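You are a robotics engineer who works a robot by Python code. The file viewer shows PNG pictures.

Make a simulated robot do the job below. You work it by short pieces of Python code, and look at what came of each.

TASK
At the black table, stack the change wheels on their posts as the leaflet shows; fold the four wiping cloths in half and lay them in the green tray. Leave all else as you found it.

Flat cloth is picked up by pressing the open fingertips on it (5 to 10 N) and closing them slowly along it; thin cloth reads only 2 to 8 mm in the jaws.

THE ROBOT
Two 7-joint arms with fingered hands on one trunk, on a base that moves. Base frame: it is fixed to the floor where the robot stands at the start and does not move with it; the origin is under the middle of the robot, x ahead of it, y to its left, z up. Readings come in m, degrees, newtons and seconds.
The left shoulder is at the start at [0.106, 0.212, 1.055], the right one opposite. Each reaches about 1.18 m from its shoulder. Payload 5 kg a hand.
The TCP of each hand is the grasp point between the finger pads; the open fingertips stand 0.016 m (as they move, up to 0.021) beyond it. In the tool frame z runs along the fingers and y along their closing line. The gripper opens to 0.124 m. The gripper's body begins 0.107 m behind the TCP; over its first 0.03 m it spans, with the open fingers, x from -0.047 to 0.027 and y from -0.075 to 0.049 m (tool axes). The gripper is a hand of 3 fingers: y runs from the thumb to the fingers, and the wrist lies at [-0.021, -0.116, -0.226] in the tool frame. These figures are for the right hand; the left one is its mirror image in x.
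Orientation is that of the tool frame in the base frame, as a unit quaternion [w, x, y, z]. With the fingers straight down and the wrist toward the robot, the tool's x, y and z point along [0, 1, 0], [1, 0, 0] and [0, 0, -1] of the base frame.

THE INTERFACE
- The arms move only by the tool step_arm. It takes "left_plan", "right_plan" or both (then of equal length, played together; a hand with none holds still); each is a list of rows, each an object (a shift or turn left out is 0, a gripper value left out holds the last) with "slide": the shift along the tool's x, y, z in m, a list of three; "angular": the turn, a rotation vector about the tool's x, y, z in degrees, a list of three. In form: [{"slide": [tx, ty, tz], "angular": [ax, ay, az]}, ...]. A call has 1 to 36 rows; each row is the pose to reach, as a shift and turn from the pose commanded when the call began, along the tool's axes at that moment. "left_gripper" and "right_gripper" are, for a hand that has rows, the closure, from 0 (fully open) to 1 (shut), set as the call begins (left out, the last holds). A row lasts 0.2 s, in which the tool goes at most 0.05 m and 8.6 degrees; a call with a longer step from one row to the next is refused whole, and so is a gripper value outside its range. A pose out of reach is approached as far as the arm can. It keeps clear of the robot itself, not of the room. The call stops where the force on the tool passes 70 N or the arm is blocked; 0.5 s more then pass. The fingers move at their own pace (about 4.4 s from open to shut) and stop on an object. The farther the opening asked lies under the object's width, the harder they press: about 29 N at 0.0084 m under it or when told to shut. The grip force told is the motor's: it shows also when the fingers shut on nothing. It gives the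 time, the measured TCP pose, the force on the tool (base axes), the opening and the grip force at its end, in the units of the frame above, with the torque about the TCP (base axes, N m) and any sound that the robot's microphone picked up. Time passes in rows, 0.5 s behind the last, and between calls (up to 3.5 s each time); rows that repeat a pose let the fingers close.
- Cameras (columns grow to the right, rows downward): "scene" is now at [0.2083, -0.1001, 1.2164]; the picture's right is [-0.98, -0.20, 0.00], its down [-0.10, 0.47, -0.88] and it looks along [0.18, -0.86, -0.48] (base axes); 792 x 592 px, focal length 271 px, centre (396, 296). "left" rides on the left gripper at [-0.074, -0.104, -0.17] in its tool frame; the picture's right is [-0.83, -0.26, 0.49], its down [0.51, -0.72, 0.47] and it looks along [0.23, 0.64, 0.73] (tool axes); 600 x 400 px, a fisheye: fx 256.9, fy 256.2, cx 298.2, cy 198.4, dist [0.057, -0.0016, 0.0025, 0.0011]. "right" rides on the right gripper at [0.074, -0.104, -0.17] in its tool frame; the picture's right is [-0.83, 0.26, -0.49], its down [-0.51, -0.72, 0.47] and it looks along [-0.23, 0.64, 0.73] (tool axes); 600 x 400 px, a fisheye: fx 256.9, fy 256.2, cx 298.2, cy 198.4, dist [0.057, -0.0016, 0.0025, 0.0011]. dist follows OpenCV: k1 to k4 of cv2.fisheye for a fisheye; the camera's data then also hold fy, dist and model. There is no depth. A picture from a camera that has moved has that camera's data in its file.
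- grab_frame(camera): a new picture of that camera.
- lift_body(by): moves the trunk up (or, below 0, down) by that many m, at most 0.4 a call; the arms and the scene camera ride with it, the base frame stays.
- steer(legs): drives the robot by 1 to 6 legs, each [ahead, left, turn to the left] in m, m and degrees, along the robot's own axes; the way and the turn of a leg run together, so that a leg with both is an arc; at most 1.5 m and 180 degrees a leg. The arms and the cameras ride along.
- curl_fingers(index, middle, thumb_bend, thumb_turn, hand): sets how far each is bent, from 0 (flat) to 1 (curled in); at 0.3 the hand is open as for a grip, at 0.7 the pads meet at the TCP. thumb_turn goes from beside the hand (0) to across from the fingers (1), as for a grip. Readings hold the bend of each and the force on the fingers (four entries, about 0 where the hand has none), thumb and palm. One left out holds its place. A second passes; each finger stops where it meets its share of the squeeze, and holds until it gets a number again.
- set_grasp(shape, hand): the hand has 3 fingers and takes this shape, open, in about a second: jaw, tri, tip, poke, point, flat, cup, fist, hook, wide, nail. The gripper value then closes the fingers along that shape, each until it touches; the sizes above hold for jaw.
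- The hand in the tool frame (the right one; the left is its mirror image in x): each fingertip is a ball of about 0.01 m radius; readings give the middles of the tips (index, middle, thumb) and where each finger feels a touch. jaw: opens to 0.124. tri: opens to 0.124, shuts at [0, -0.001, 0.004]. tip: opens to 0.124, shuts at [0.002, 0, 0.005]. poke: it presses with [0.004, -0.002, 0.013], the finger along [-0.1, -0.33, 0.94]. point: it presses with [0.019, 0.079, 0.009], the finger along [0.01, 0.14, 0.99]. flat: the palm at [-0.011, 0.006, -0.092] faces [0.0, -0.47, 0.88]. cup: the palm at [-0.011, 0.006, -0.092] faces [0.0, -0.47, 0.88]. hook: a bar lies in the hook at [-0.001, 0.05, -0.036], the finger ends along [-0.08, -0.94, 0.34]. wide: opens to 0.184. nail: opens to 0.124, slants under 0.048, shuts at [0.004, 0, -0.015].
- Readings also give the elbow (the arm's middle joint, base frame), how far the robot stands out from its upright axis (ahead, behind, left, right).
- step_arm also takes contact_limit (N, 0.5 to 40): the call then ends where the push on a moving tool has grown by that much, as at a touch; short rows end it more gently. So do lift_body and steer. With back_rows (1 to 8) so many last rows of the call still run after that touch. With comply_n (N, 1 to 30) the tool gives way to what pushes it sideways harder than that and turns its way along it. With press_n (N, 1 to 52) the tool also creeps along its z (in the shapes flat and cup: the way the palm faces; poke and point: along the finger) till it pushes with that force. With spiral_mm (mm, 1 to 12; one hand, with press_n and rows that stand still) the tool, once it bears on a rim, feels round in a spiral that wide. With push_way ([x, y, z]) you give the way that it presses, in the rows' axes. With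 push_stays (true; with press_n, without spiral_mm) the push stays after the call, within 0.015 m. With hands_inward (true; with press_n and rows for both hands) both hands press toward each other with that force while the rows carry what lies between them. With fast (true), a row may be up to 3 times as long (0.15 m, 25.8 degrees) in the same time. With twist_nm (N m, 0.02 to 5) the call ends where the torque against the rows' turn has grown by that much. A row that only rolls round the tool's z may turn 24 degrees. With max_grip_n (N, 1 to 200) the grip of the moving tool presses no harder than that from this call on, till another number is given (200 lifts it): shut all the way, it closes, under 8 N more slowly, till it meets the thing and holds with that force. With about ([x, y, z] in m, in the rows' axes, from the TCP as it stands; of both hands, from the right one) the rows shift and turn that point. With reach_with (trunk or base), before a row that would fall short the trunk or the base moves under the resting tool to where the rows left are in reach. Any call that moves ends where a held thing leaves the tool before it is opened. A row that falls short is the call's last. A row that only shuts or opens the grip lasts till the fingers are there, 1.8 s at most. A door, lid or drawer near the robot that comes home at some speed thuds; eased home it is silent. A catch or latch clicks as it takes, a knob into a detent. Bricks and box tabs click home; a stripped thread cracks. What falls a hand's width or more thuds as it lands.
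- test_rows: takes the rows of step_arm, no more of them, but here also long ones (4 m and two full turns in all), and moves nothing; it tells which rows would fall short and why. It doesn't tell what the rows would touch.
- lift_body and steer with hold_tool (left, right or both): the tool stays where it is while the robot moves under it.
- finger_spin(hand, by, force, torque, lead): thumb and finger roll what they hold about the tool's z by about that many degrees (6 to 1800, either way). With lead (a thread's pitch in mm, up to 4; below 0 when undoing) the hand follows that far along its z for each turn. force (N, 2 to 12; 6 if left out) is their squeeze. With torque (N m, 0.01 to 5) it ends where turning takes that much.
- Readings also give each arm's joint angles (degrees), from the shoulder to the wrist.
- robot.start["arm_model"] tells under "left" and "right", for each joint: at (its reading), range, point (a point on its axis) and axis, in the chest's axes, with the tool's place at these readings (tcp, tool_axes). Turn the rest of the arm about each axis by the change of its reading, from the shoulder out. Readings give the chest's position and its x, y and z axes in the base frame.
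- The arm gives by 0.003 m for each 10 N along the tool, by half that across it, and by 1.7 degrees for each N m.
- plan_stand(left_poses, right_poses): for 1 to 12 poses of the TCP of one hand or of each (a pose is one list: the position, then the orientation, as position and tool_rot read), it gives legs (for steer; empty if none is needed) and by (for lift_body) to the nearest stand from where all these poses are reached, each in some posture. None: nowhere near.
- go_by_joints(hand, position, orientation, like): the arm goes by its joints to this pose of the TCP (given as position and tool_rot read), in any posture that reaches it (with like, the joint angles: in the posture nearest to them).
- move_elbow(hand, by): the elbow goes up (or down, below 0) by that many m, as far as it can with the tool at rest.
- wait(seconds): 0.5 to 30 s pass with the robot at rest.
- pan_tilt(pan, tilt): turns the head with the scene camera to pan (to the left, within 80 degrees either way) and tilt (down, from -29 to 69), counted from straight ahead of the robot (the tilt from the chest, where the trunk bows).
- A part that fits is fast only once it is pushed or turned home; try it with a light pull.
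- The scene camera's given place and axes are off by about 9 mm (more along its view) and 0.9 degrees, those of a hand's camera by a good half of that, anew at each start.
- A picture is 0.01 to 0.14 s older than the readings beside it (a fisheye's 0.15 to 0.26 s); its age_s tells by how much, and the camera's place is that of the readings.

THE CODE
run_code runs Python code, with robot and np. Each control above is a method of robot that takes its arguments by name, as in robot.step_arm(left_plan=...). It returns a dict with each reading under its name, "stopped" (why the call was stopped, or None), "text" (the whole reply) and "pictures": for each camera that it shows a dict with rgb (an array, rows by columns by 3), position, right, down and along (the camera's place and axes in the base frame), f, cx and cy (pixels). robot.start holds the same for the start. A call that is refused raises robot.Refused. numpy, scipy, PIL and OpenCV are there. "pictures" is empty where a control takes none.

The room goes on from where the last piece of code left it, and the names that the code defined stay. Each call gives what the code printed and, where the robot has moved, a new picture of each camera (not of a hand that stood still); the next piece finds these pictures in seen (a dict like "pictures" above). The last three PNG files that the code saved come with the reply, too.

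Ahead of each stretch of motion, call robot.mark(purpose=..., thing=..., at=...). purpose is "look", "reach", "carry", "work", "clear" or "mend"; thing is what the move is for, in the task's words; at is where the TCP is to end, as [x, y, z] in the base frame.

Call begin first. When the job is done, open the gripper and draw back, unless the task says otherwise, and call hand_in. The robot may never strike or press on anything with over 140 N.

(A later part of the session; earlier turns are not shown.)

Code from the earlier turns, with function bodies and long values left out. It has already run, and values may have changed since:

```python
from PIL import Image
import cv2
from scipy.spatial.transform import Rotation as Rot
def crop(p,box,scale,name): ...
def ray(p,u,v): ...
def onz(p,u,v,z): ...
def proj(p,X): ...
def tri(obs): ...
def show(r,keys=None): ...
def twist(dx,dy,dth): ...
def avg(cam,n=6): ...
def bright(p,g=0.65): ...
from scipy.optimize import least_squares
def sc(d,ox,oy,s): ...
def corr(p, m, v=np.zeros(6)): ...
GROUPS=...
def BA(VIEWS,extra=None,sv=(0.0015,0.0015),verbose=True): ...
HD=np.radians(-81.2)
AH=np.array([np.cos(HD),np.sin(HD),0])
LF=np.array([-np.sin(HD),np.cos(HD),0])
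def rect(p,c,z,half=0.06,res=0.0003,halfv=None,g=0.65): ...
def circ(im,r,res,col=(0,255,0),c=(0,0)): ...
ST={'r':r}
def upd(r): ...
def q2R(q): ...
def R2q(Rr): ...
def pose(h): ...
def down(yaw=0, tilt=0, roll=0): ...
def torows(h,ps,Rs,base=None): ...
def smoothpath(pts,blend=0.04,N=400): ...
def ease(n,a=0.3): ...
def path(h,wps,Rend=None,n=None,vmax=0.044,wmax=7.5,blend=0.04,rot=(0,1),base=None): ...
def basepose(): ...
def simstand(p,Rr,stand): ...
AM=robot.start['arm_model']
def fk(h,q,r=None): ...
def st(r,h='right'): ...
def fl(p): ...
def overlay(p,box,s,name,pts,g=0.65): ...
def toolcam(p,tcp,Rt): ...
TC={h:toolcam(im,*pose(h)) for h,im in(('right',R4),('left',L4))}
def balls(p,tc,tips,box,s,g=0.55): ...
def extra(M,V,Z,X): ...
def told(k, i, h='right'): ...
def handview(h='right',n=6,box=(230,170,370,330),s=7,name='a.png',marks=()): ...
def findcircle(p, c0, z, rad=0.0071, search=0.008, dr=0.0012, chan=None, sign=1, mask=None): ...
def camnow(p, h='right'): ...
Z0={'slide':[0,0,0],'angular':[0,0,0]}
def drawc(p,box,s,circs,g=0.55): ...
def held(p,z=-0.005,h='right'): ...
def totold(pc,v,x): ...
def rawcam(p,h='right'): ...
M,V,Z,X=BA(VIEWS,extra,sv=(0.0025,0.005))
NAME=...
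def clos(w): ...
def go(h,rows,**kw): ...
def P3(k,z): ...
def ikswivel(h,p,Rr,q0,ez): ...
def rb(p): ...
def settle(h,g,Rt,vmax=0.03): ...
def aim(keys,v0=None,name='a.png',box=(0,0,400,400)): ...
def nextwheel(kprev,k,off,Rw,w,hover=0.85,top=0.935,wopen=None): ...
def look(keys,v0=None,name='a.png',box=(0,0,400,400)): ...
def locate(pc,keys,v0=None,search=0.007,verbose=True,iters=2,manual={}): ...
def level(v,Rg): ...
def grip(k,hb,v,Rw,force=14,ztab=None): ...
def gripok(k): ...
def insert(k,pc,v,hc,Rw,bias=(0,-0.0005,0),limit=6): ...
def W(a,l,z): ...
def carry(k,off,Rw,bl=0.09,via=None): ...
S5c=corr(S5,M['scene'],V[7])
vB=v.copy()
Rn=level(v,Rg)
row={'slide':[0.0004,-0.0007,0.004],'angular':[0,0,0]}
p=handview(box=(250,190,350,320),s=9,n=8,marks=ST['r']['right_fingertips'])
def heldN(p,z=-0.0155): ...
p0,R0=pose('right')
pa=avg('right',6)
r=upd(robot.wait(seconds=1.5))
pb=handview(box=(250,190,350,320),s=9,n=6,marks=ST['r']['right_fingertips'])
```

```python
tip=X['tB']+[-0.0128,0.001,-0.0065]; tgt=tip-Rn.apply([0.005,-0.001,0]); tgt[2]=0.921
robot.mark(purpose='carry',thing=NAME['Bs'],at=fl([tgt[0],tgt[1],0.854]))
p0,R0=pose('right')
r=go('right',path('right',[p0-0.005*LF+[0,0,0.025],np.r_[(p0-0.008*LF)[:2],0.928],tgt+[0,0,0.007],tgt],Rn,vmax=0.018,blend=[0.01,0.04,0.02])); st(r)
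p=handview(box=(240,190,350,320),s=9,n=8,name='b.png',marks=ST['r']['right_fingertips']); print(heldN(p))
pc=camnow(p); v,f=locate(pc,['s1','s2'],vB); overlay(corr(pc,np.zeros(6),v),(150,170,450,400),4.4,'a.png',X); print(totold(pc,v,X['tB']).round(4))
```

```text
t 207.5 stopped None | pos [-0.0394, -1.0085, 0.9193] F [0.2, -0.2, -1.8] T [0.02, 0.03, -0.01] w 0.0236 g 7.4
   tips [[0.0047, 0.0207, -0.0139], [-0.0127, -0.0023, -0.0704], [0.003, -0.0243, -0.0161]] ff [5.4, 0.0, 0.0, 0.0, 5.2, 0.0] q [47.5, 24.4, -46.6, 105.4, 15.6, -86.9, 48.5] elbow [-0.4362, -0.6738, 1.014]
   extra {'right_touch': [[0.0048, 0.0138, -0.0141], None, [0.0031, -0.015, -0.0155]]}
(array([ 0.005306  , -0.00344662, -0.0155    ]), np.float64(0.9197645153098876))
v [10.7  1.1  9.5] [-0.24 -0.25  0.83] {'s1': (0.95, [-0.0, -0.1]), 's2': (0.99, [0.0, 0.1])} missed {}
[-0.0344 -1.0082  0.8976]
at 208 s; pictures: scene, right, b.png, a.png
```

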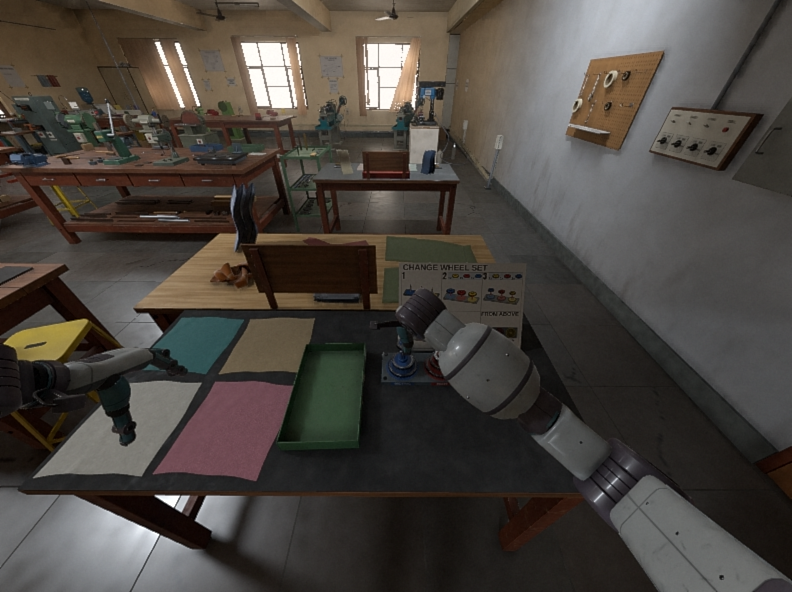

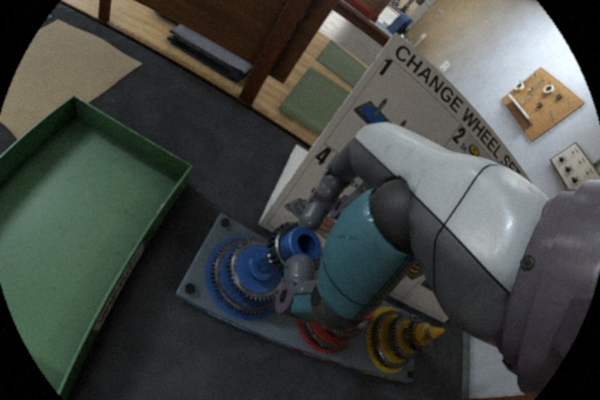

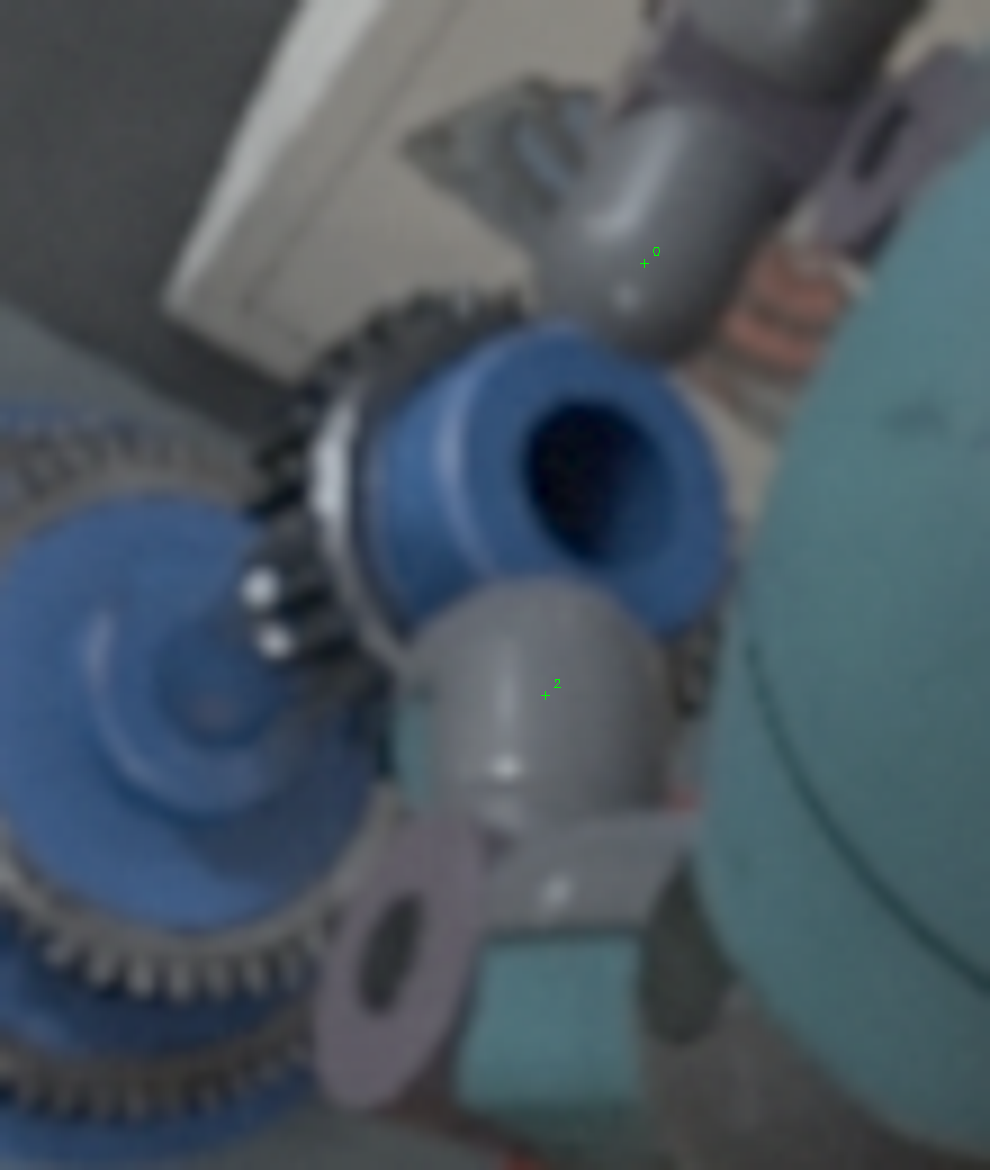

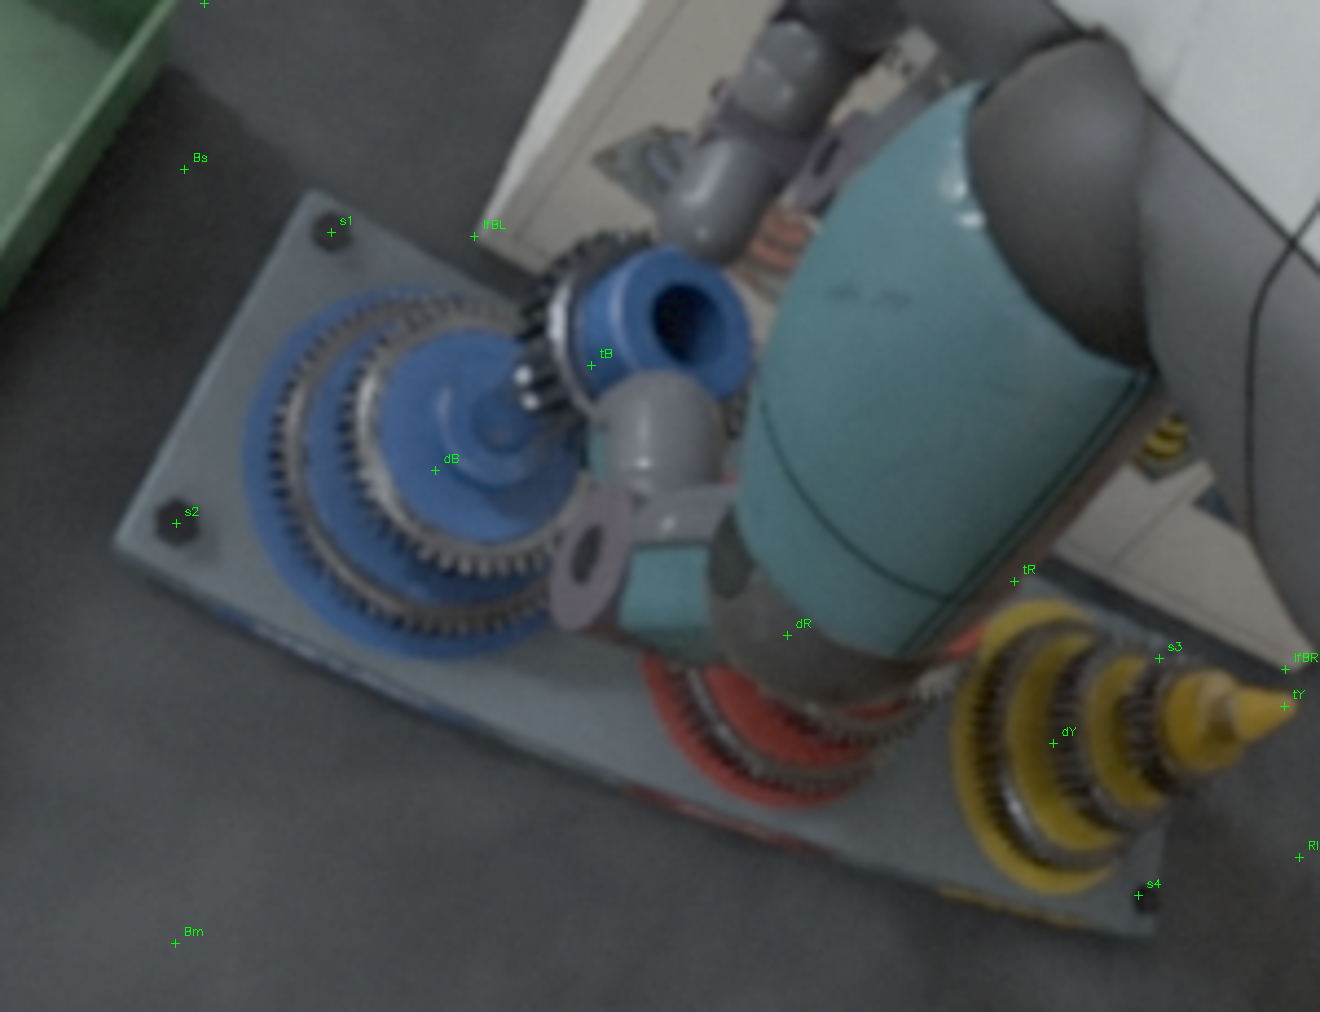

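```python
man=sc(dict(s4=(1145,899),tY=(1292,707),lfBL=(478,240)),150,170,4.4)
v,f=locate(pc,['s1','s2'],vB,manual=man); print(totold(pc,v,X['tB']).round(4))
tc=corr(TC['right'],M['right']); tc['rgb']=p['rgb']
top=onz(tc,240+602/9,190+485/9,-0.015); print('bore top',top.round(4))
ims=[]
for ty,tx in((0,0),(8,0),(14,0),(14,-4)):
    Rw=Rot.from_rotvec(np.radians([tx,ty,0])); box=(260,215,330,275); s=10
    im=Image.fromarray(bright(p,0.55)).crop(box); im=np.array(im.resize((700,600),Image.BICUBIC)); an=np.linspace(0,2*np.pi,50)
    for dz,rad,col in((0,0.007,(0,255,0)),(0,0.015,(0,255,0)),(0.0105,0.0155,(255,0,255)),(0.011,0.0235,(0,255,255)),(0.023,0.0235,(255,0,0))):
        uv=(proj(tc,top+Rw.apply(np.stack([rad*np.cos(an),rad*np.sin(an),dz+0*an],1)))-box[:2])*s
        for u,w in uv: cv2.circle(im,(int(u),int(w)),1,col,-1)
    ims.append(im)
Image.fromarray(np.vstack([np.hstack(ims[:2]),np.hstack(ims[2:])])).save('a.png')
```

```text
v [9.8 1.  7.7] [-0.33 -0.46  0.9 ] {'s4': (1.0, [-0.1, -0.1]), 'tY': (1.0, [-0.0, 0.2]), 'lfBL': (1.0, [-0.4, -0.7]), 's1': (0.95, [0.3, -0.1]), 's2': (0.99, [0.1, 0.4])} missed {}
[-0.0344 -1.0077  0.8993]
bore top [ 0.0031 -0.0034 -0.015 ]
at 208 s; pictures: a.png
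```

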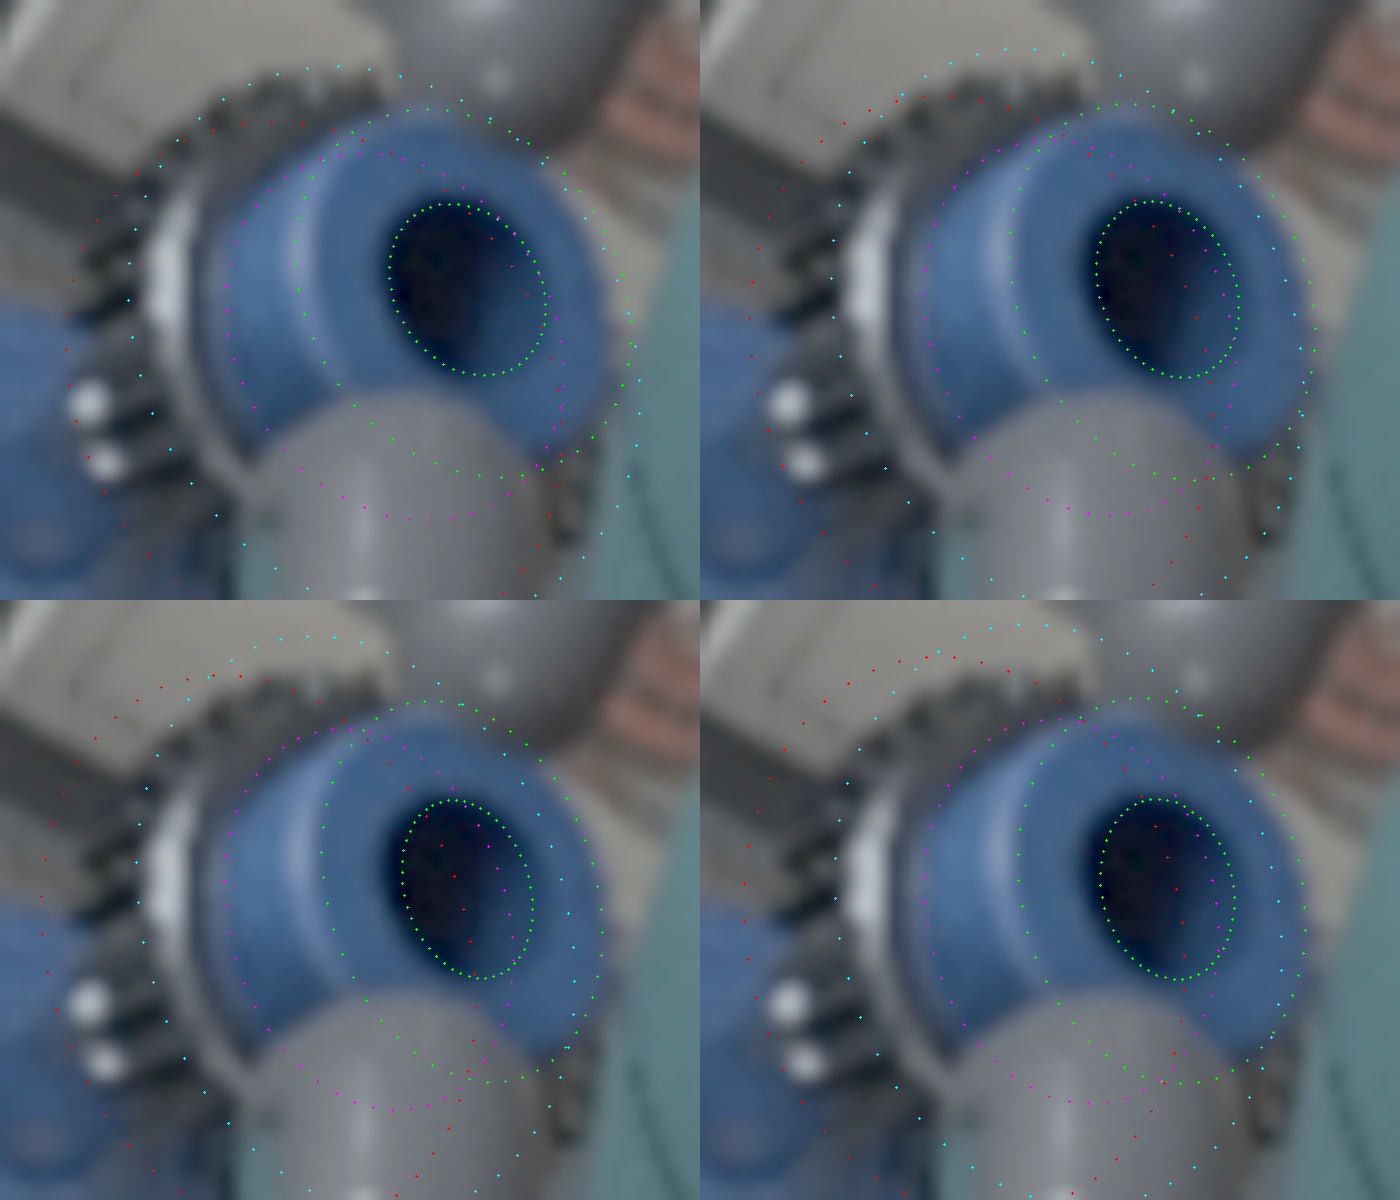

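```python
tip=totold(pc,v,X['tB'])+[0,-0.0004,0]; t0,R0=pose('right'); tgt=tip-R0.apply([0.0038,-0.0028,0.005])
zs=[0.914,0.909,0.904,0.899,0.894,0.889,0.882,0.874,0.867,0.863,0.8605,0.8585,0.857,0.8555,0.854]
r=go('right',torows('right',[[tgt[0],tgt[1],z] for z in zs],[R0]*len(zs)),contact_limit=4.5); st(r); print(tgt)
p=handview(box=(240,190,350,320),s=9,n=4,name='b.png')
```

```text
t 209.4 stopped stopped in row 7 (right hand): the held thing left the tool; the commanded pose is now the measured one | pos [-0.0377, -1.0118, 0.8833] F [0.0, -0.1, -0.3] T [0.0, 0.0, 0.0] w 0.013 g 0.1
   tips [[0.0062, 0.0153, -0.0146], [-0.0124, -0.0053, -0.059], [0.0028, -0.0188, -0.0157]] ff [0.0, 0.0, 0.1, 0.1, 0.0, 0.0] q [46.2, 24.2, -48.0, 102.5, 14.2, -82.9, 49.1] elbow [-0.4359, -0.6649, 1.0069]
   extra {'stopped in row 7 (right hand)': 'the held thing left the tool; the commanded pose is now the measured one'}
[-0.03772661 -1.01147091  0.90432901]
at 210 s; pictures: scene, right, b.png
```

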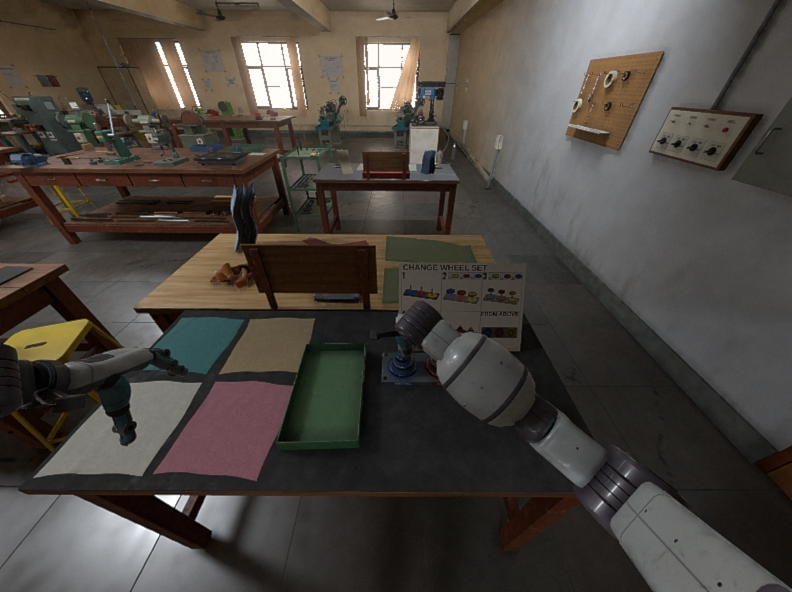

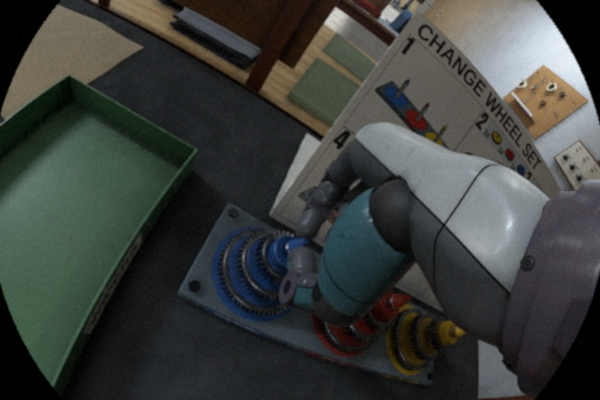

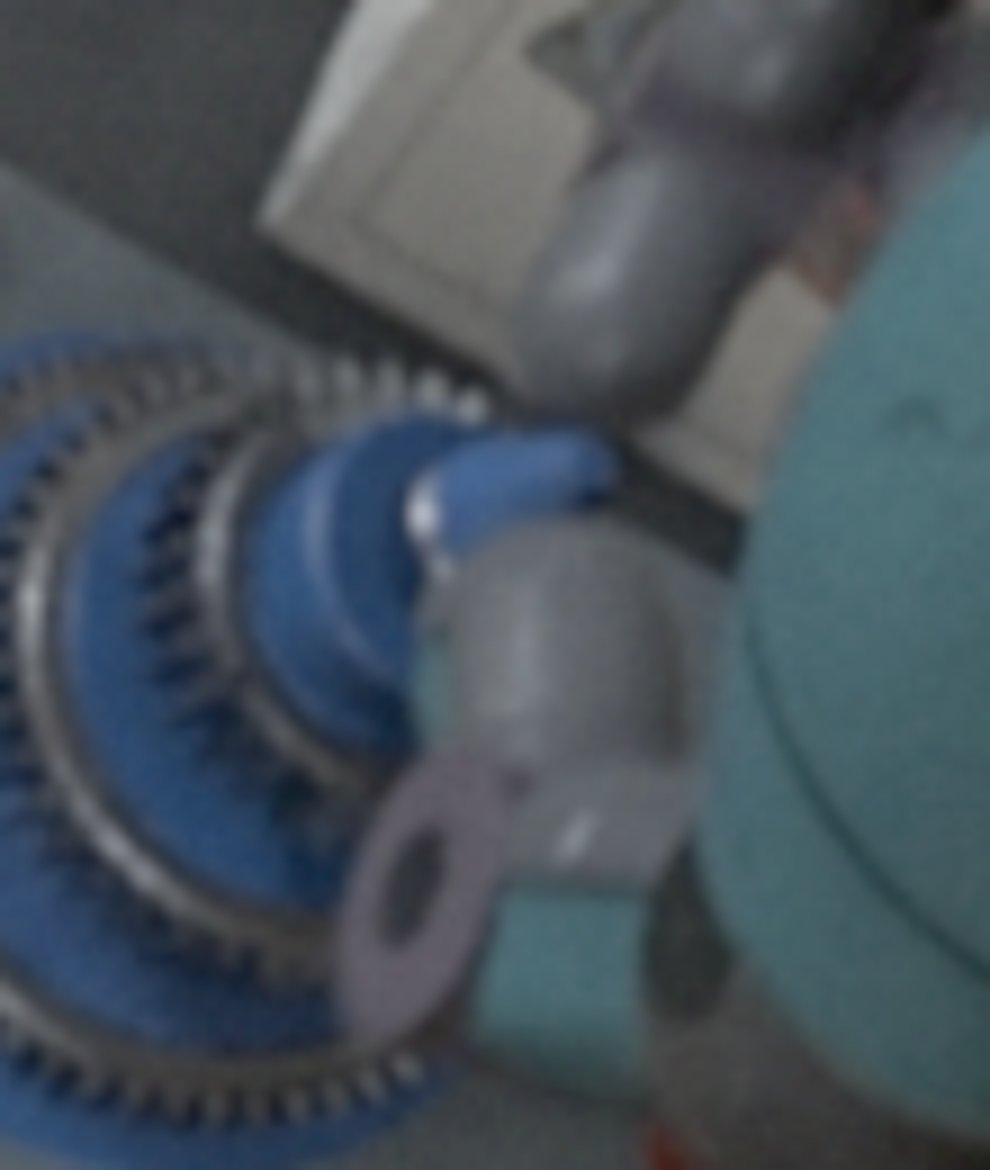

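```python
p0,R0=pose('right'); tg=W(0.50,-0.13,0.96)
robot.mark(purpose='clear',thing=NAME['Bs'],at=fl(tg))
r=upd(robot.step_arm(right_plan=[Z0],right_gripper=clos(0.04),max_grip_n=200))
r=go('right',path('right',[p0+[0,0,0.075],tg],down(25),vmax=0.035,blend=0.04,rot=(0.3,1))); st(r)
p=avg('right',8); S6=avg('scene')
crop(bright(p),(150,40,380,220),6,'a.png'); crop(bright(S6),(370,330,520,400),9,'b.png')
```

```text
t 213.6 stopped None | pos [-0.1559, -0.8298, 0.9612] F [-0.2, 0.5, -0.3] T [-0.09, -0.04, -0.03] w 0.0396 g 0.0
   tips [[0.0035, 0.0303, -0.014], [-0.013, -0.0053, -0.0563], [0.0029, -0.0318, -0.0162]] ff [0.0, 0.0, 0.0, 0.0, 0.0, 0.0] q [34.5, 49.4, -40.7, 134.8, 34.2, -77.8, 35.3] elbow [-0.6282, -0.572, 1.0691]
at 214 s; pictures: scene, right, a.png, b.png
```

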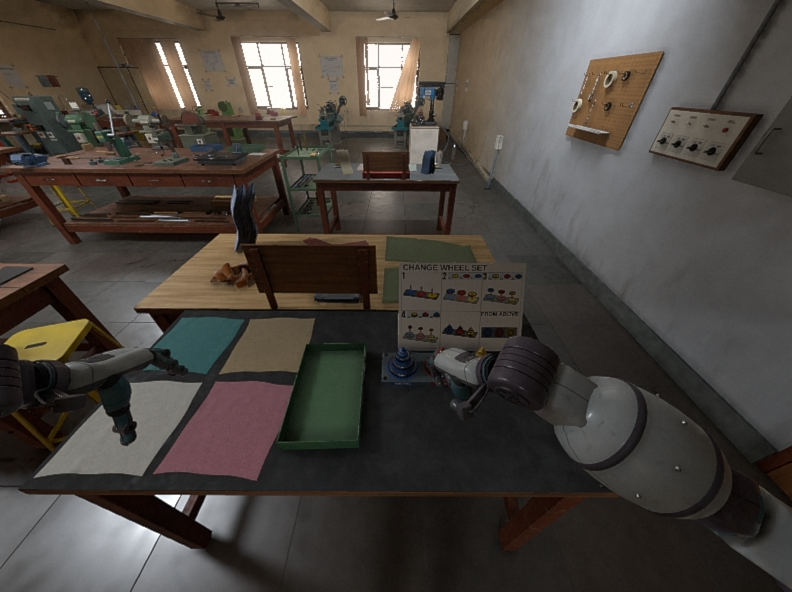

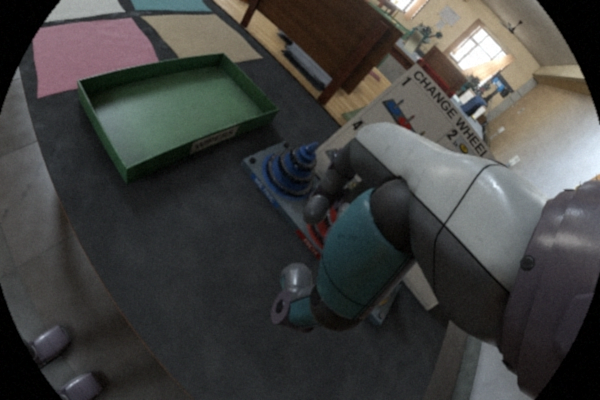

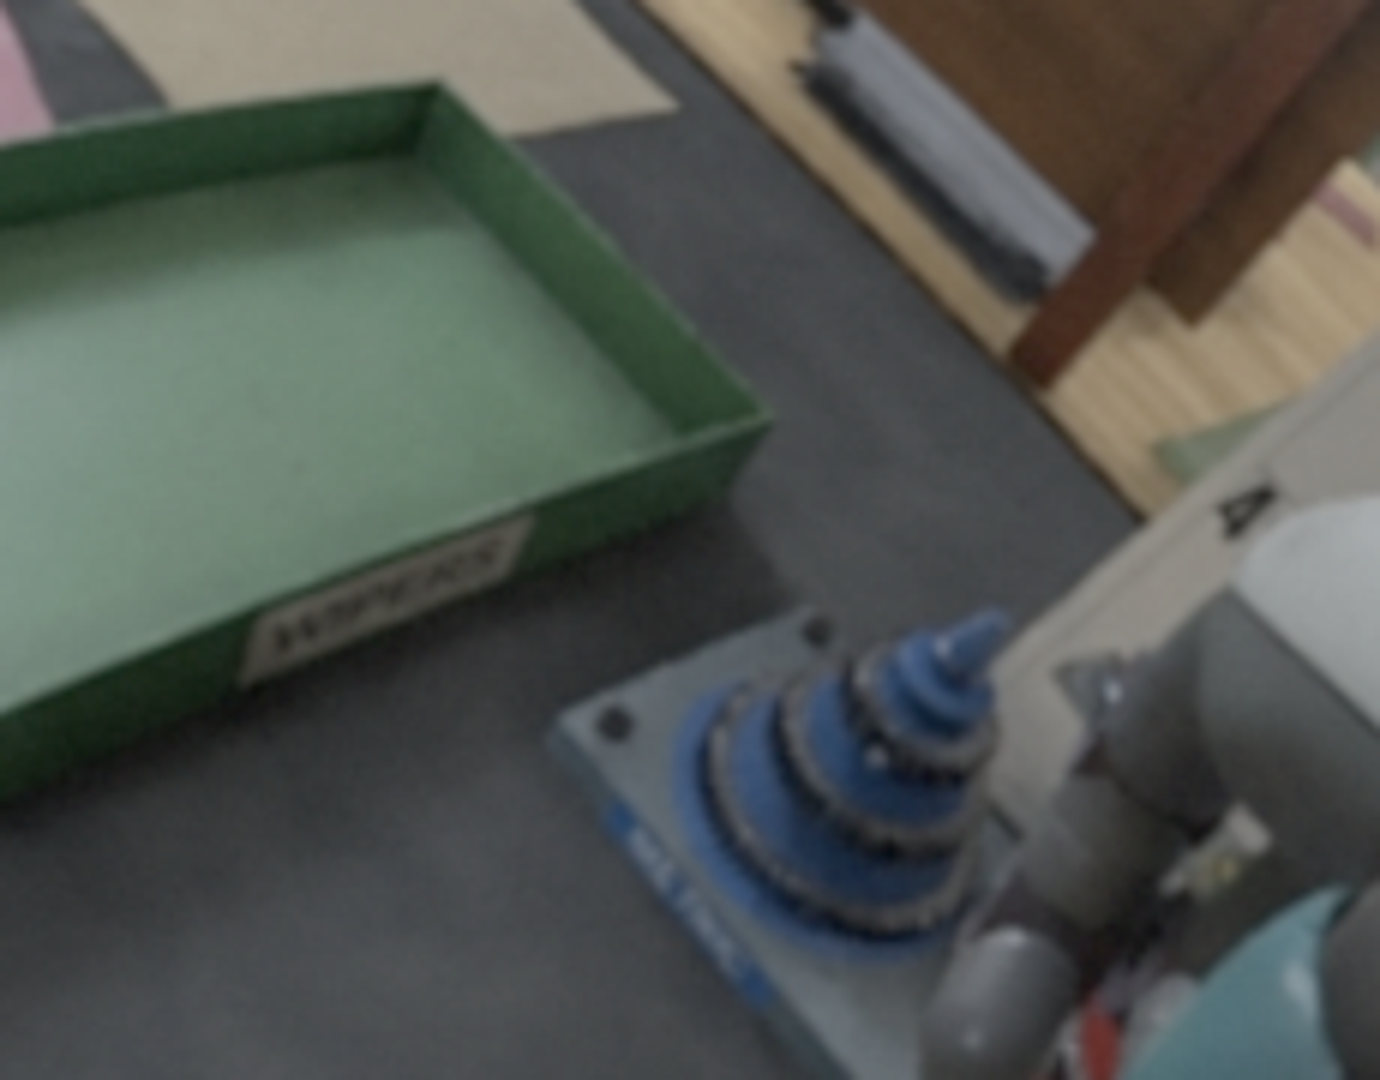

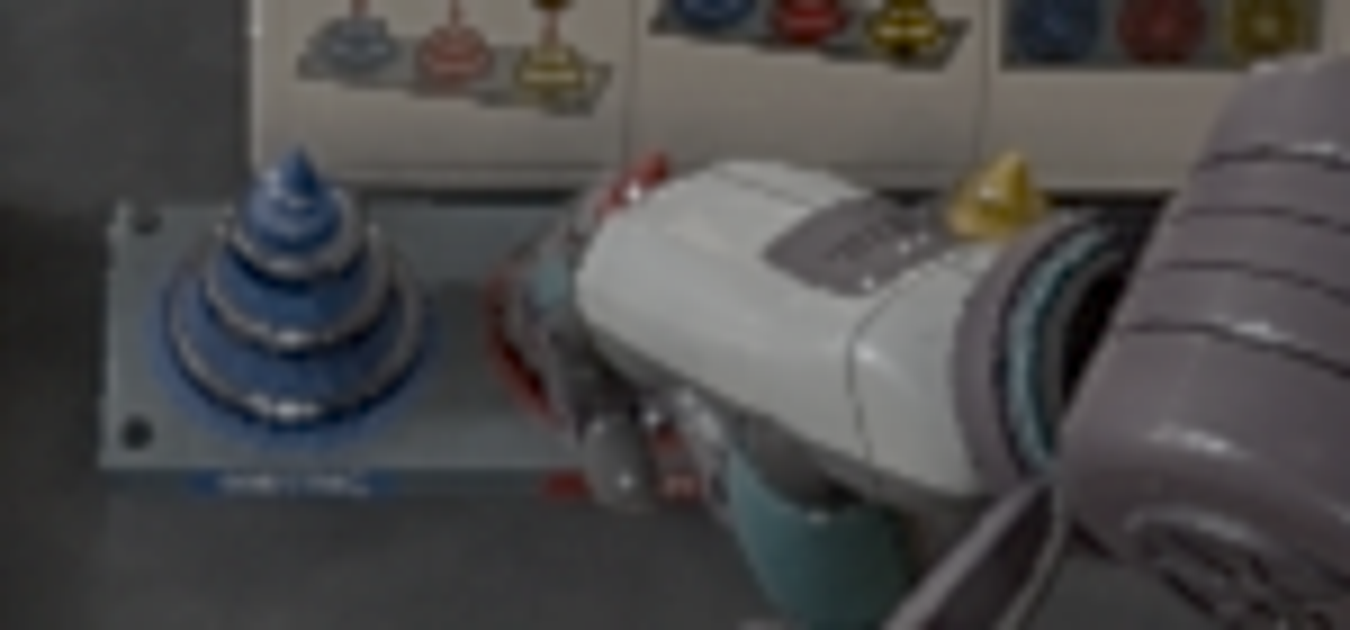

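```python
O=np.array([-0.1005,-0.3164,0.])
def T(a,l,z): return O+a*AH+l*LF+np.array([0,0,z])
def tf(p): d=np.array(p)-O; return np.array([d@AH,d@LF,d[2]])
S6c=corr(S6,M['scene'],V[7])
for k in ['cNL','cNR','cFL']+GROUPS['cloth']: print(k,tf(X[k]).round(3))
for k,uv in dict(trFL=(270+254/7,320+172/7),trFR=(270+664/7,320+161/7),trNL=(270+42/7,320+860/7),trNR=(270+614/7,320+841/7)).items():
    X[k]=onz(S5c,*uv,0.836); print(k,tf(X[k]).round(3))
def chest(stand,h=0.0):
    # stand: a,l,turn ; h: trunk height relative to now (<=0)
    s=-h/0.30; pitch=np.radians(11.7+26*s**0.8); x=0.0035+0.089*s**0.8; Rb=Rot.from_euler('z',np.degrees(HD)+stand[2],degrees=True)
    C=(Rb*Rot.from_euler('y',pitch)).as_matrix()
    return {'chest axes':C.T,'chest position':T(stand[0],stand[1],1.3645+h)+Rb.apply([x,0,0])}
def ik(h,p,Rr,q0,r,ez=None):
    lo,hi=np.array(AM[h]['range'],float).T
    def res(q):
        a,B,pts=fk(h,q,r); return np.r_[(a-p)*200,(B.inv()*Rr).as_rotvec()*60,(q-q0)*2e-3,0 if ez is None else (pts[3][2]-ez)*2]
    q=least_squares(res,np.clip(q0,lo+1,hi-1),bounds=(lo,hi),max_nfev=40).x; a,B,pts=fk(h,q,r)
    return q,np.linalg.norm(a-p),pts
keys={'pink':(0.51,0.445,0.812),'white':(0.51,0.715,0.812),'teal':(0.805,0.72,0.812),'tan':(0.805,0.43,0.812),'tealUp':(0.805,0.72,0.98),'whiteUp':(0.51,0.715,0.98),'trayUp':(0.61,0.27,0.98),'tray':(0.61,0.14,0.83)}
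for stand,hh in(((0.06,0.45,0),0),((0.03,0.52,-20),0),((0.02,0.48,-10),-0.08)):
    cr=chest(stand,hh); print('stand',stand,hh)
    for k,(a,l,z) in keys.items():
        qr,er,pr_=ik('right',T(a-0.095,l,z),down(90),np.array([40,45,-45,120,40,-60,-30.]),cr,1.12)
        ql,el,pl_=ik('left',T(a+0.095,l,z),down(-90),np.array([50,35,-45,90,40,-60,-30.]),cr,1.15)
        print(' ',k,'R',qr.round(0),round(er,3),tf(pr_[3]).round(2),'L',ql.round(0),round(el,3),tf(pl_[3]).round(2))
```

```text
cNL [0.364 0.851 0.796]
cNR [ 0.362 -0.524  0.796]
cFL [0.982 0.854 0.796]
w1 [0.385 0.84  0.799]
w2 [0.39  0.588 0.799]
w3 [0.644 0.591 0.799]
w4 [0.642 0.844 0.799]
p1 [0.394 0.567 0.799]
p2 [0.382 0.317 0.799]
p3 [0.634 0.301 0.799]
p4 [0.648 0.552 0.799]
t1 [0.684 0.846 0.799]
t2 [0.675 0.596 0.799]
t3 [0.927 0.586 0.799]
t4 [0.938 0.835 0.799]
n1 [0.674 0.556 0.799]
n2 [0.682 0.306 0.799]
n3 [0.936 0.312 0.799]
n4 [0.928 0.563 0.799]
trFL [0.767 0.295 0.836]
trFR [0.775 0.099 0.836]
trNL [0.451 0.286 0.836]
trNR [0.458 0.088 0.836]
stand (0.06, 0.45, 0) 0
  pink R [ 50.  48. -80. 125.  57. -51. -18.] 0.0 [ 0.31 -0.09  1.09] L [ 66.  39. -83. 101.  81. -48. -36.] 0.0 [0.41 0.93 1.13]
  white R [  69.   13. -100.  108.   47.  -49.   12.] 0.0 [0.48 0.16 1.1 ] L [ 45.  58. -55.  99.  95. -61. -68.] 0.0 [0.25 1.05 1.14]
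  teal R [ 68.   4. -77.  66.  77. -54. -39.] 0.0 [0.49 0.24 1.1 ] L [  70.   17.  -29.   24.   70.  -84. -100.] 0.0 [0.5  0.78 1.15]
  tan R [ 62.  33. -70.  85.  86. -58. -52.] 0.0 [0.42 0.01 1.1 ] L [ 70.   3. -43.  31.  74. -73. -80.] 0.0 [0.5  0.66 1.13]
  tealUp R [ 71.   5. -64.  78.  72. -70. -29.] 0.0 [0.5  0.23 1.13] L [ 73.  26. -37.  48.  81. -93. -81.] 0.0 [0.48 0.86 1.17]
  whiteUp R [ 69.  12. -82. 119.  55. -69.  11.] 0.0 [0.49 0.17 1.11] L [ 44.  58. -35. 110.  95. -78. -55.] 0.0 [0.25 1.06 1.15]
  trayUp R [ 37.  57. -34. 125.  87. -75. -42.] 0.0 [ 0.23 -0.15  1.12] L [ 72.  16. -67.  87.  77. -68. -29.] 0.0 [0.5  0.76 1.14]
  tray R [ 19.  61. -27. 110.  91. -67. -68.] 0.0 [ 0.15 -0.17  1.12] L [ 72.   1. -82.  64.  81. -51. -35.] 0.0 [0.5  0.63 1.13]
stand (0.03, 0.52, -20) 0
  pink R [ 62.  36. -87. 114.  75. -54. -39.] 0.0 [ 0.19 -0.03  1.1 ] L [ 55.  51. -70. 105.  73. -46. -26.] 0.0 [0.46 0.96 1.13]
  white R [  70.    5. -102.  103.   61.  -48.   -9.] 0.0 [0.36 0.17 1.1 ] L [ 11.  67. -23. 106.  93. -53. -60.] 0.0 [0.3  1.11 1.16]
  teal R [ 66. -15. -75.  48.  79. -62. -58.] 0.0 [0.38 0.34 1.11] L [ 58.  44. -41.  48.  95. -74. -85.] 0.0 [0.49 0.91 1.13]
  tan R [ 67.  11. -71.  64.  89. -69. -69.] 0.0 [0.33 0.13 1.1 ] L [ 67.  26. -53.  46.  89. -64. -68.] 0.0 [0.54 0.75 1.12]
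  tealUp R [ 74. -12. -70.  63.  79. -71. -44.] 0.0 [0.41 0.3  1.16] L [ 58.  46. -25.  63.  86. -89. -71.] 0.0 [0.49 0.93 1.15]
  whiteUp R [ 70.   4. -84. 114.  65. -68.  -6.] 0.0 [0.36 0.17 1.11] L [  6.  64.   3. 118.  92. -74. -48.] 0.0 [0.29 1.11 1.15]
  trayUp R [ 59.  40. -53. 108.  91. -83. -55.] 0.0 [ 0.16 -0.06  1.11] L [ 68.  30. -60.  90.  74. -66. -22.] 0.0 [0.54 0.78 1.14]
  tray R [ 54.  45. -57.  91.  95. -76. -79.] 0.0 [ 0.11 -0.07  1.11] L [ 71.  14. -76.  65.  78. -49. -28.] 0.0 [0.54 0.65 1.13]
stand (0.02, 0.48, -10) -0.08
  pink R [ 76.  43. -87. 128.  69. -54. -20.] 0.0 [ 0.29 -0.09  1.06] L [ 65.  46. -63. 111.  76. -59. -28.] 0.0 [0.42 0.95 1.04]
  white R [  90.    7. -103.  112.   58.  -48.   12.] 0.0 [0.47 0.16 1.1 ] L [ 44.  70. -41. 110.  99. -59. -59.] 0.0 [0.28 1.1  1.12]
  teal R [ 87.  -3. -86.  66.  89. -54. -39.] 0.0 [0.48 0.25 1.09] L [ 82.  43. -63.  51. 107. -75. -83.] 0.0 [0.49 0.92 1.11]
  tan R [ 86.  26. -82.  83.  97. -59. -53.] 0.0 [0.41 0.02 1.09] L [ 84.  23. -63.  52.  94. -67. -64.] 0.0 [0.54 0.77 1.09]
  tealUp R [ 88.  -4. -67.  74.  79. -73. -31.] 0.0 [0.48 0.25 1.11] L [ 83.  43. -44.  61.  95. -90. -70.] 0.0 [0.49 0.93 1.13]
  whiteUp R [ 89.   6. -83. 119.  67. -68.  10.] 0.0 [0.47 0.17 1.11] L [ 46.  72. -25. 117. 104. -73. -49.] 0.0 [0.28 1.11 1.15]
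  trayUp R [ 73.  54. -54. 121.  98. -76. -42.] 0.0 [ 0.22 -0.15  1.11] L [ 90.  27. -70.  93.  84. -66. -20.] 0.0 [0.55 0.79 1.13]
  tray R [ 62.  62. -57. 108. 101. -68. -67.] 0.0 [ 0.14 -0.17  1.1 ] L [ 92.  12. -88.  73.  87. -48. -24.] 0.0 [0.56 0.66 1.12]
at 214 s; pictures: none, as the robot has not moved
```

```python
b,Rb=basepose(); d=Rb.inv().apply(T(0.04,0.50,0)-b); dth=np.degrees(HD)-12-ST['r']['robot x, y, heading'][2]
leg=twist(d[0],d[1],dth); print(leg)
robot.mark(purpose='reach',thing='pink wiping cloth',at=fl(T(0.42,0.44,0.815)))
r=upd(robot.steer(legs=[leg])); show(r,['stopped','robot','position','stands'])
r=upd(robot.pan_tilt(pan=9,tilt=50)); print(tf(basepose()[0]))
qa=np.array(r['left_joint angles']); tgL=T(0.61,0.43,0.93)
qb,e,pts=ik('left',tgL,down(-90),np.array([60,45,-70,105,76,-50,-30.]),r,1.13); print(qa,qb.round(0),e)
for s in np.linspace(0,1,9):
    p_,Rr,pts=fk('left',qa+(qb-qa)*s); print('  ',tf(p_).round(3),Rr.apply([0,0,1]).round(2),tf(pts[3]).round(2))
```

```text
[-0.013820083202796936, 0.5022799238054346, np.float64(-11.700000000000003)]
stopped None
left_position [0.8531, -0.7553, 1.0207]
right_position [0.2383, -0.7713, 0.961]
robot x, y, heading [0.3981, -0.2814, -93.2]
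stands out [0.58, 0.26, 0.76, 0.65]
chest position [0.3985, -0.2807, 1.3654]
[0.04173664 0.49838164 0.        ]
[ 26.9 109.4 -46.1 131.9  43.6 -30.   64.6] [ 60.  45. -63. 110.  76. -61. -23.] 2.905863251611597e-07
   [0.581 0.875 1.021] [ 0. -0. -1.] [0.19 1.15 1.5 ]
   [0.594 0.853 0.989] [ 0.    0.02 -1.  ] [0.21 1.17 1.43]
   [0.605 0.818 0.96 ] [-0.    0.04 -1.  ] [0.23 1.17 1.37]
   [0.615 0.772 0.935] [-0.    0.06 -1.  ] [0.26 1.15 1.31]
   [0.623 0.715 0.917] [ 0.    0.08 -1.  ] [0.29 1.13 1.26]
   [0.627 0.65  0.907] [ 0.01  0.08 -1.  ] [0.33 1.1  1.21]
   [0.628 0.579 0.906] [ 0.01  0.07 -1.  ] [0.37 1.06 1.17]
   [0.622 0.505 0.914] [ 0.01  0.04 -1.  ] [0.41 1.01 1.15]
   [0.61 0.43 0.93] [-0. -0. -1.] [0.45 0.95 1.13]
at 220 s; pictures: scene, right, left
```

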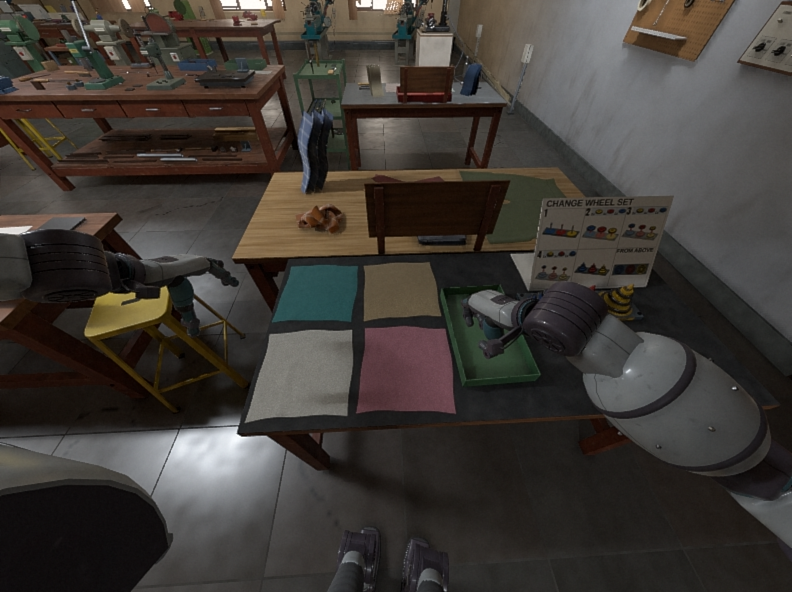

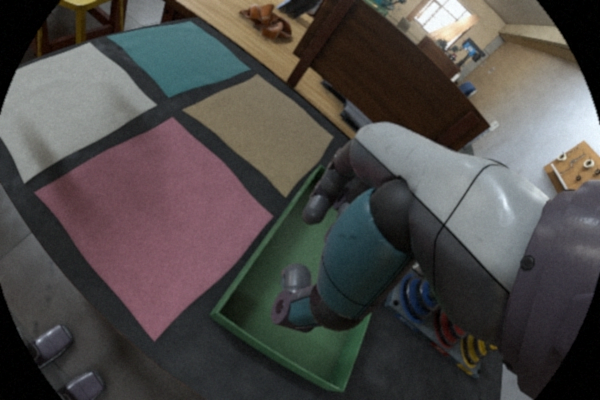

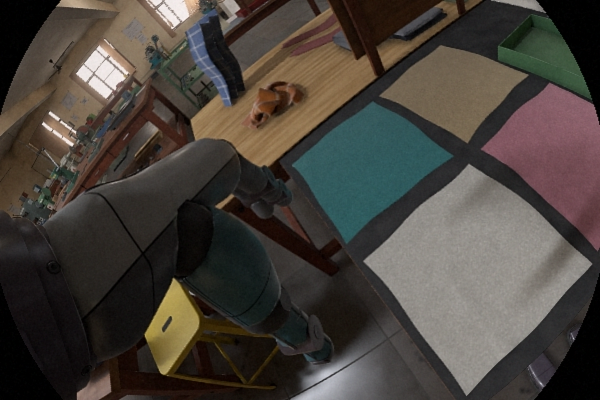

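```python
S7=avg('scene',8); Lx=avg('left',6); Rx=avg('right',6)
S7c=corr(S7,M['scene'])
def topview(p,a0,a1,l0,l1,z=0.799,res=0.0007,g=0.65,grid=0.05,name=None):
    n=int(round((l1-l0)/res)); m=int(round((a1-a0)/res)); ll=l1-(np.arange(n)+0.5)*res; aa=a1-(np.arange(m)+0.5)*res
    Lg,Ag=np.meshgrid(ll,aa); Pw=O+Ag[...,None]*AH+Lg[...,None]*LF+[0,0,z]
    uv=proj(p,Pw.reshape(-1,3)).reshape(m,n,2).astype(np.float32)-0.5
    im=cv2.remap(bright(p,g),uv[...,0],uv[...,1],cv2.INTER_CUBIC)
    if grid:
        for a in np.arange(np.ceil(a0/grid)*grid,a1,grid):
            for l in np.arange(np.ceil(l0/grid)*grid,l1,grid):
                cv2.drawMarker(im,(int((l1-l)/res),int((a1-a)/res)),(255,255,0),cv2.MARKER_CROSS,5,1)
            cv2.putText(im,'%.2f'%a,(2,int((a1-a)/res)+4),0,0.4,(255,255,0),1)
        for l in np.arange(np.ceil(l0/grid)*grid,l1,grid): cv2.putText(im,'%.2f'%l,(int((l1-l)/res)-14,12),0,0.4,(255,255,0),1)
    if name: Image.fromarray(im).save(name)
    return im
topview(S7c,0.33,1.0,0.05,0.88,name='a.png');
```

```text
at 220 s; pictures: a.png
```

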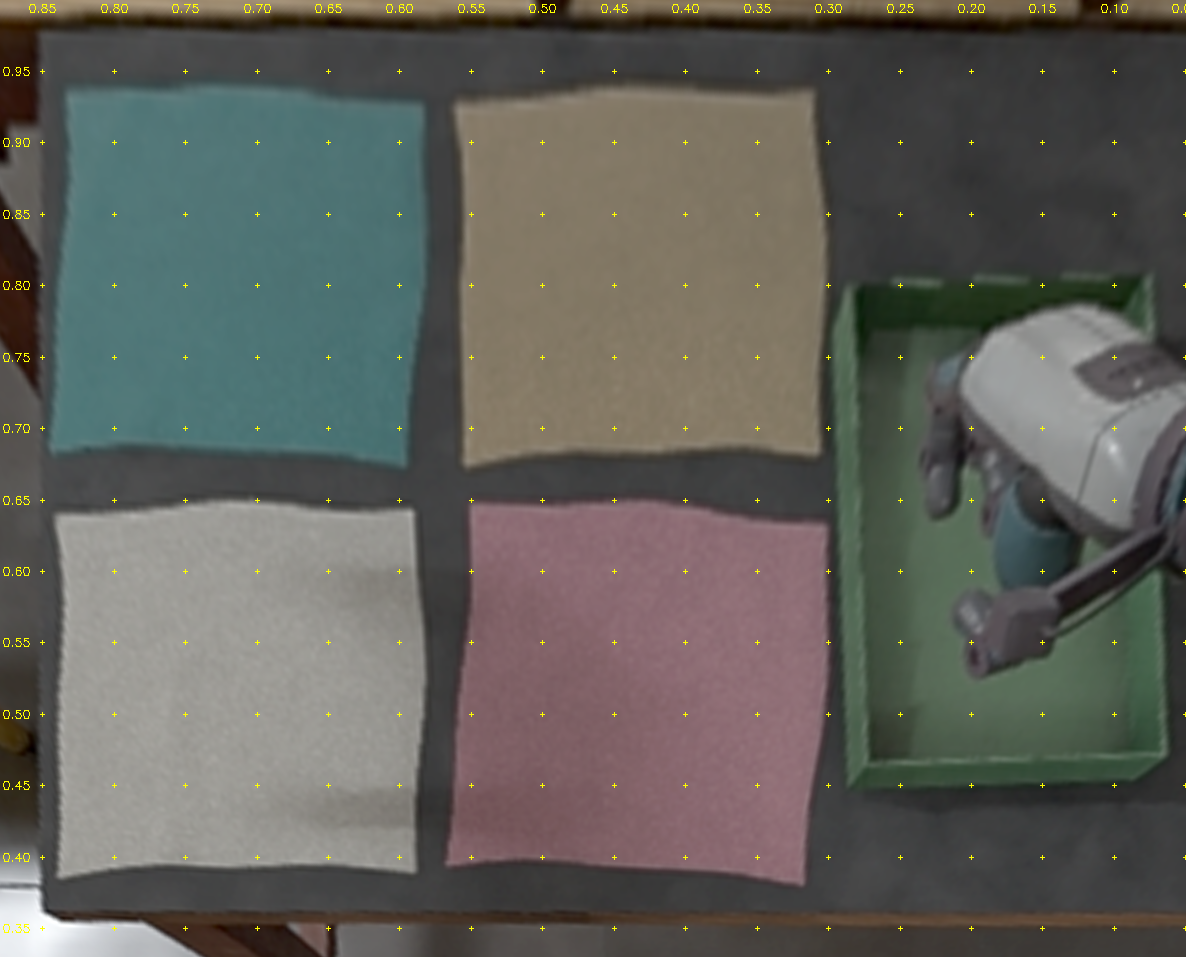

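```python
CL={'pink':dict(n=(0.394,0.441),f=(0.648,0.426)),'tan':dict(n=(0.683,0.430),f=(0.938,0.435)),'white':dict(n=(0.393,0.714),f=(0.648,0.716)),'teal':dict(n=(0.685,0.720),f=(0.938,0.709))}
def pinchpts(k,ni=0.027,fi=0.036):
    n=np.array(CL[k]['n']);f=np.array(CL[k]['f']);u=(f-n)/np.linalg.norm(f-n)
    return n+ni*u,f-fi*u,np.degrees(np.arctan2(u[1],u[0]))
pn,pf,ang=pinchpts('pink'); print(pn,pf,ang)
OPEN=0.056
robot.mark(purpose='reach',thing='pink wiping cloth',at=fl(T(*pn,0.812)))
r=upd(robot.set_grasp(shape='jaw',hand='right'))
r=go('right',path('right',[T(pn[0],pn[1]-0.01,0.89)],down(90+ang),vmax=0.035),right_gripper=clos(OPEN),max_grip_n=200); st(r)
robot.mark(purpose='reach',thing='pink wiping cloth',at=fl(T(*pf,0.812)))
tgL=T(*pf,0.92); qb,e,pts=ik('left',tgL,down(-90+ang),np.array([60,45,-70,105,76,-50,-30.]),r,1.13)
r=upd(robot.go_by_joints(hand='left',position=fl(tgL),orientation=fl(R2q(down(-90+ang))),like=fl(qb))); st(r,'left')
```

```text
[0.42095304 0.43940828] [0.61206261 0.42812229] -3.3796837833226827
t 223.8 stopped None | pos [0.388, -0.6667, 0.8909] F [-0.2, 0.3, 0.5] T [-0.1, 0.03, -0.05] w 0.0564 g 0.0
   tips [[0.0078, 0.0373, 0.0047], [-0.0157, 0.0377, 0.0056], [0.0, -0.0383, 0.0026]] ff [0.1, 0.1, 0.0, 0.1, 0.0, 0.1] q [45.6, 40.9, -61.8, 125.6, 67.8, -68.7, -30.4] elbow [-0.115, -0.499, 1.0548]
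t 228.1 stopped None | pos [0.4165, -0.8557, 0.9203] F [0.4, -0.5, 0.2] T [0.13, 0.01, -0.04] w 0.1237 g 0.0
   tips [[-0.0083, 0.0704, 0.0044], [0.0163, 0.0712, 0.0046], [-0.0001, -0.0716, 0.0023]] ff [0.0, 0.0, 0.0, 0.0, 0.0, 0.1] q [59.3, 43.7, -62.8, 108.5, 77.4, -61.4, -28.3] elbow [0.899, -0.6161, 1.126]
at 228 s; pictures: scene, right, left
```

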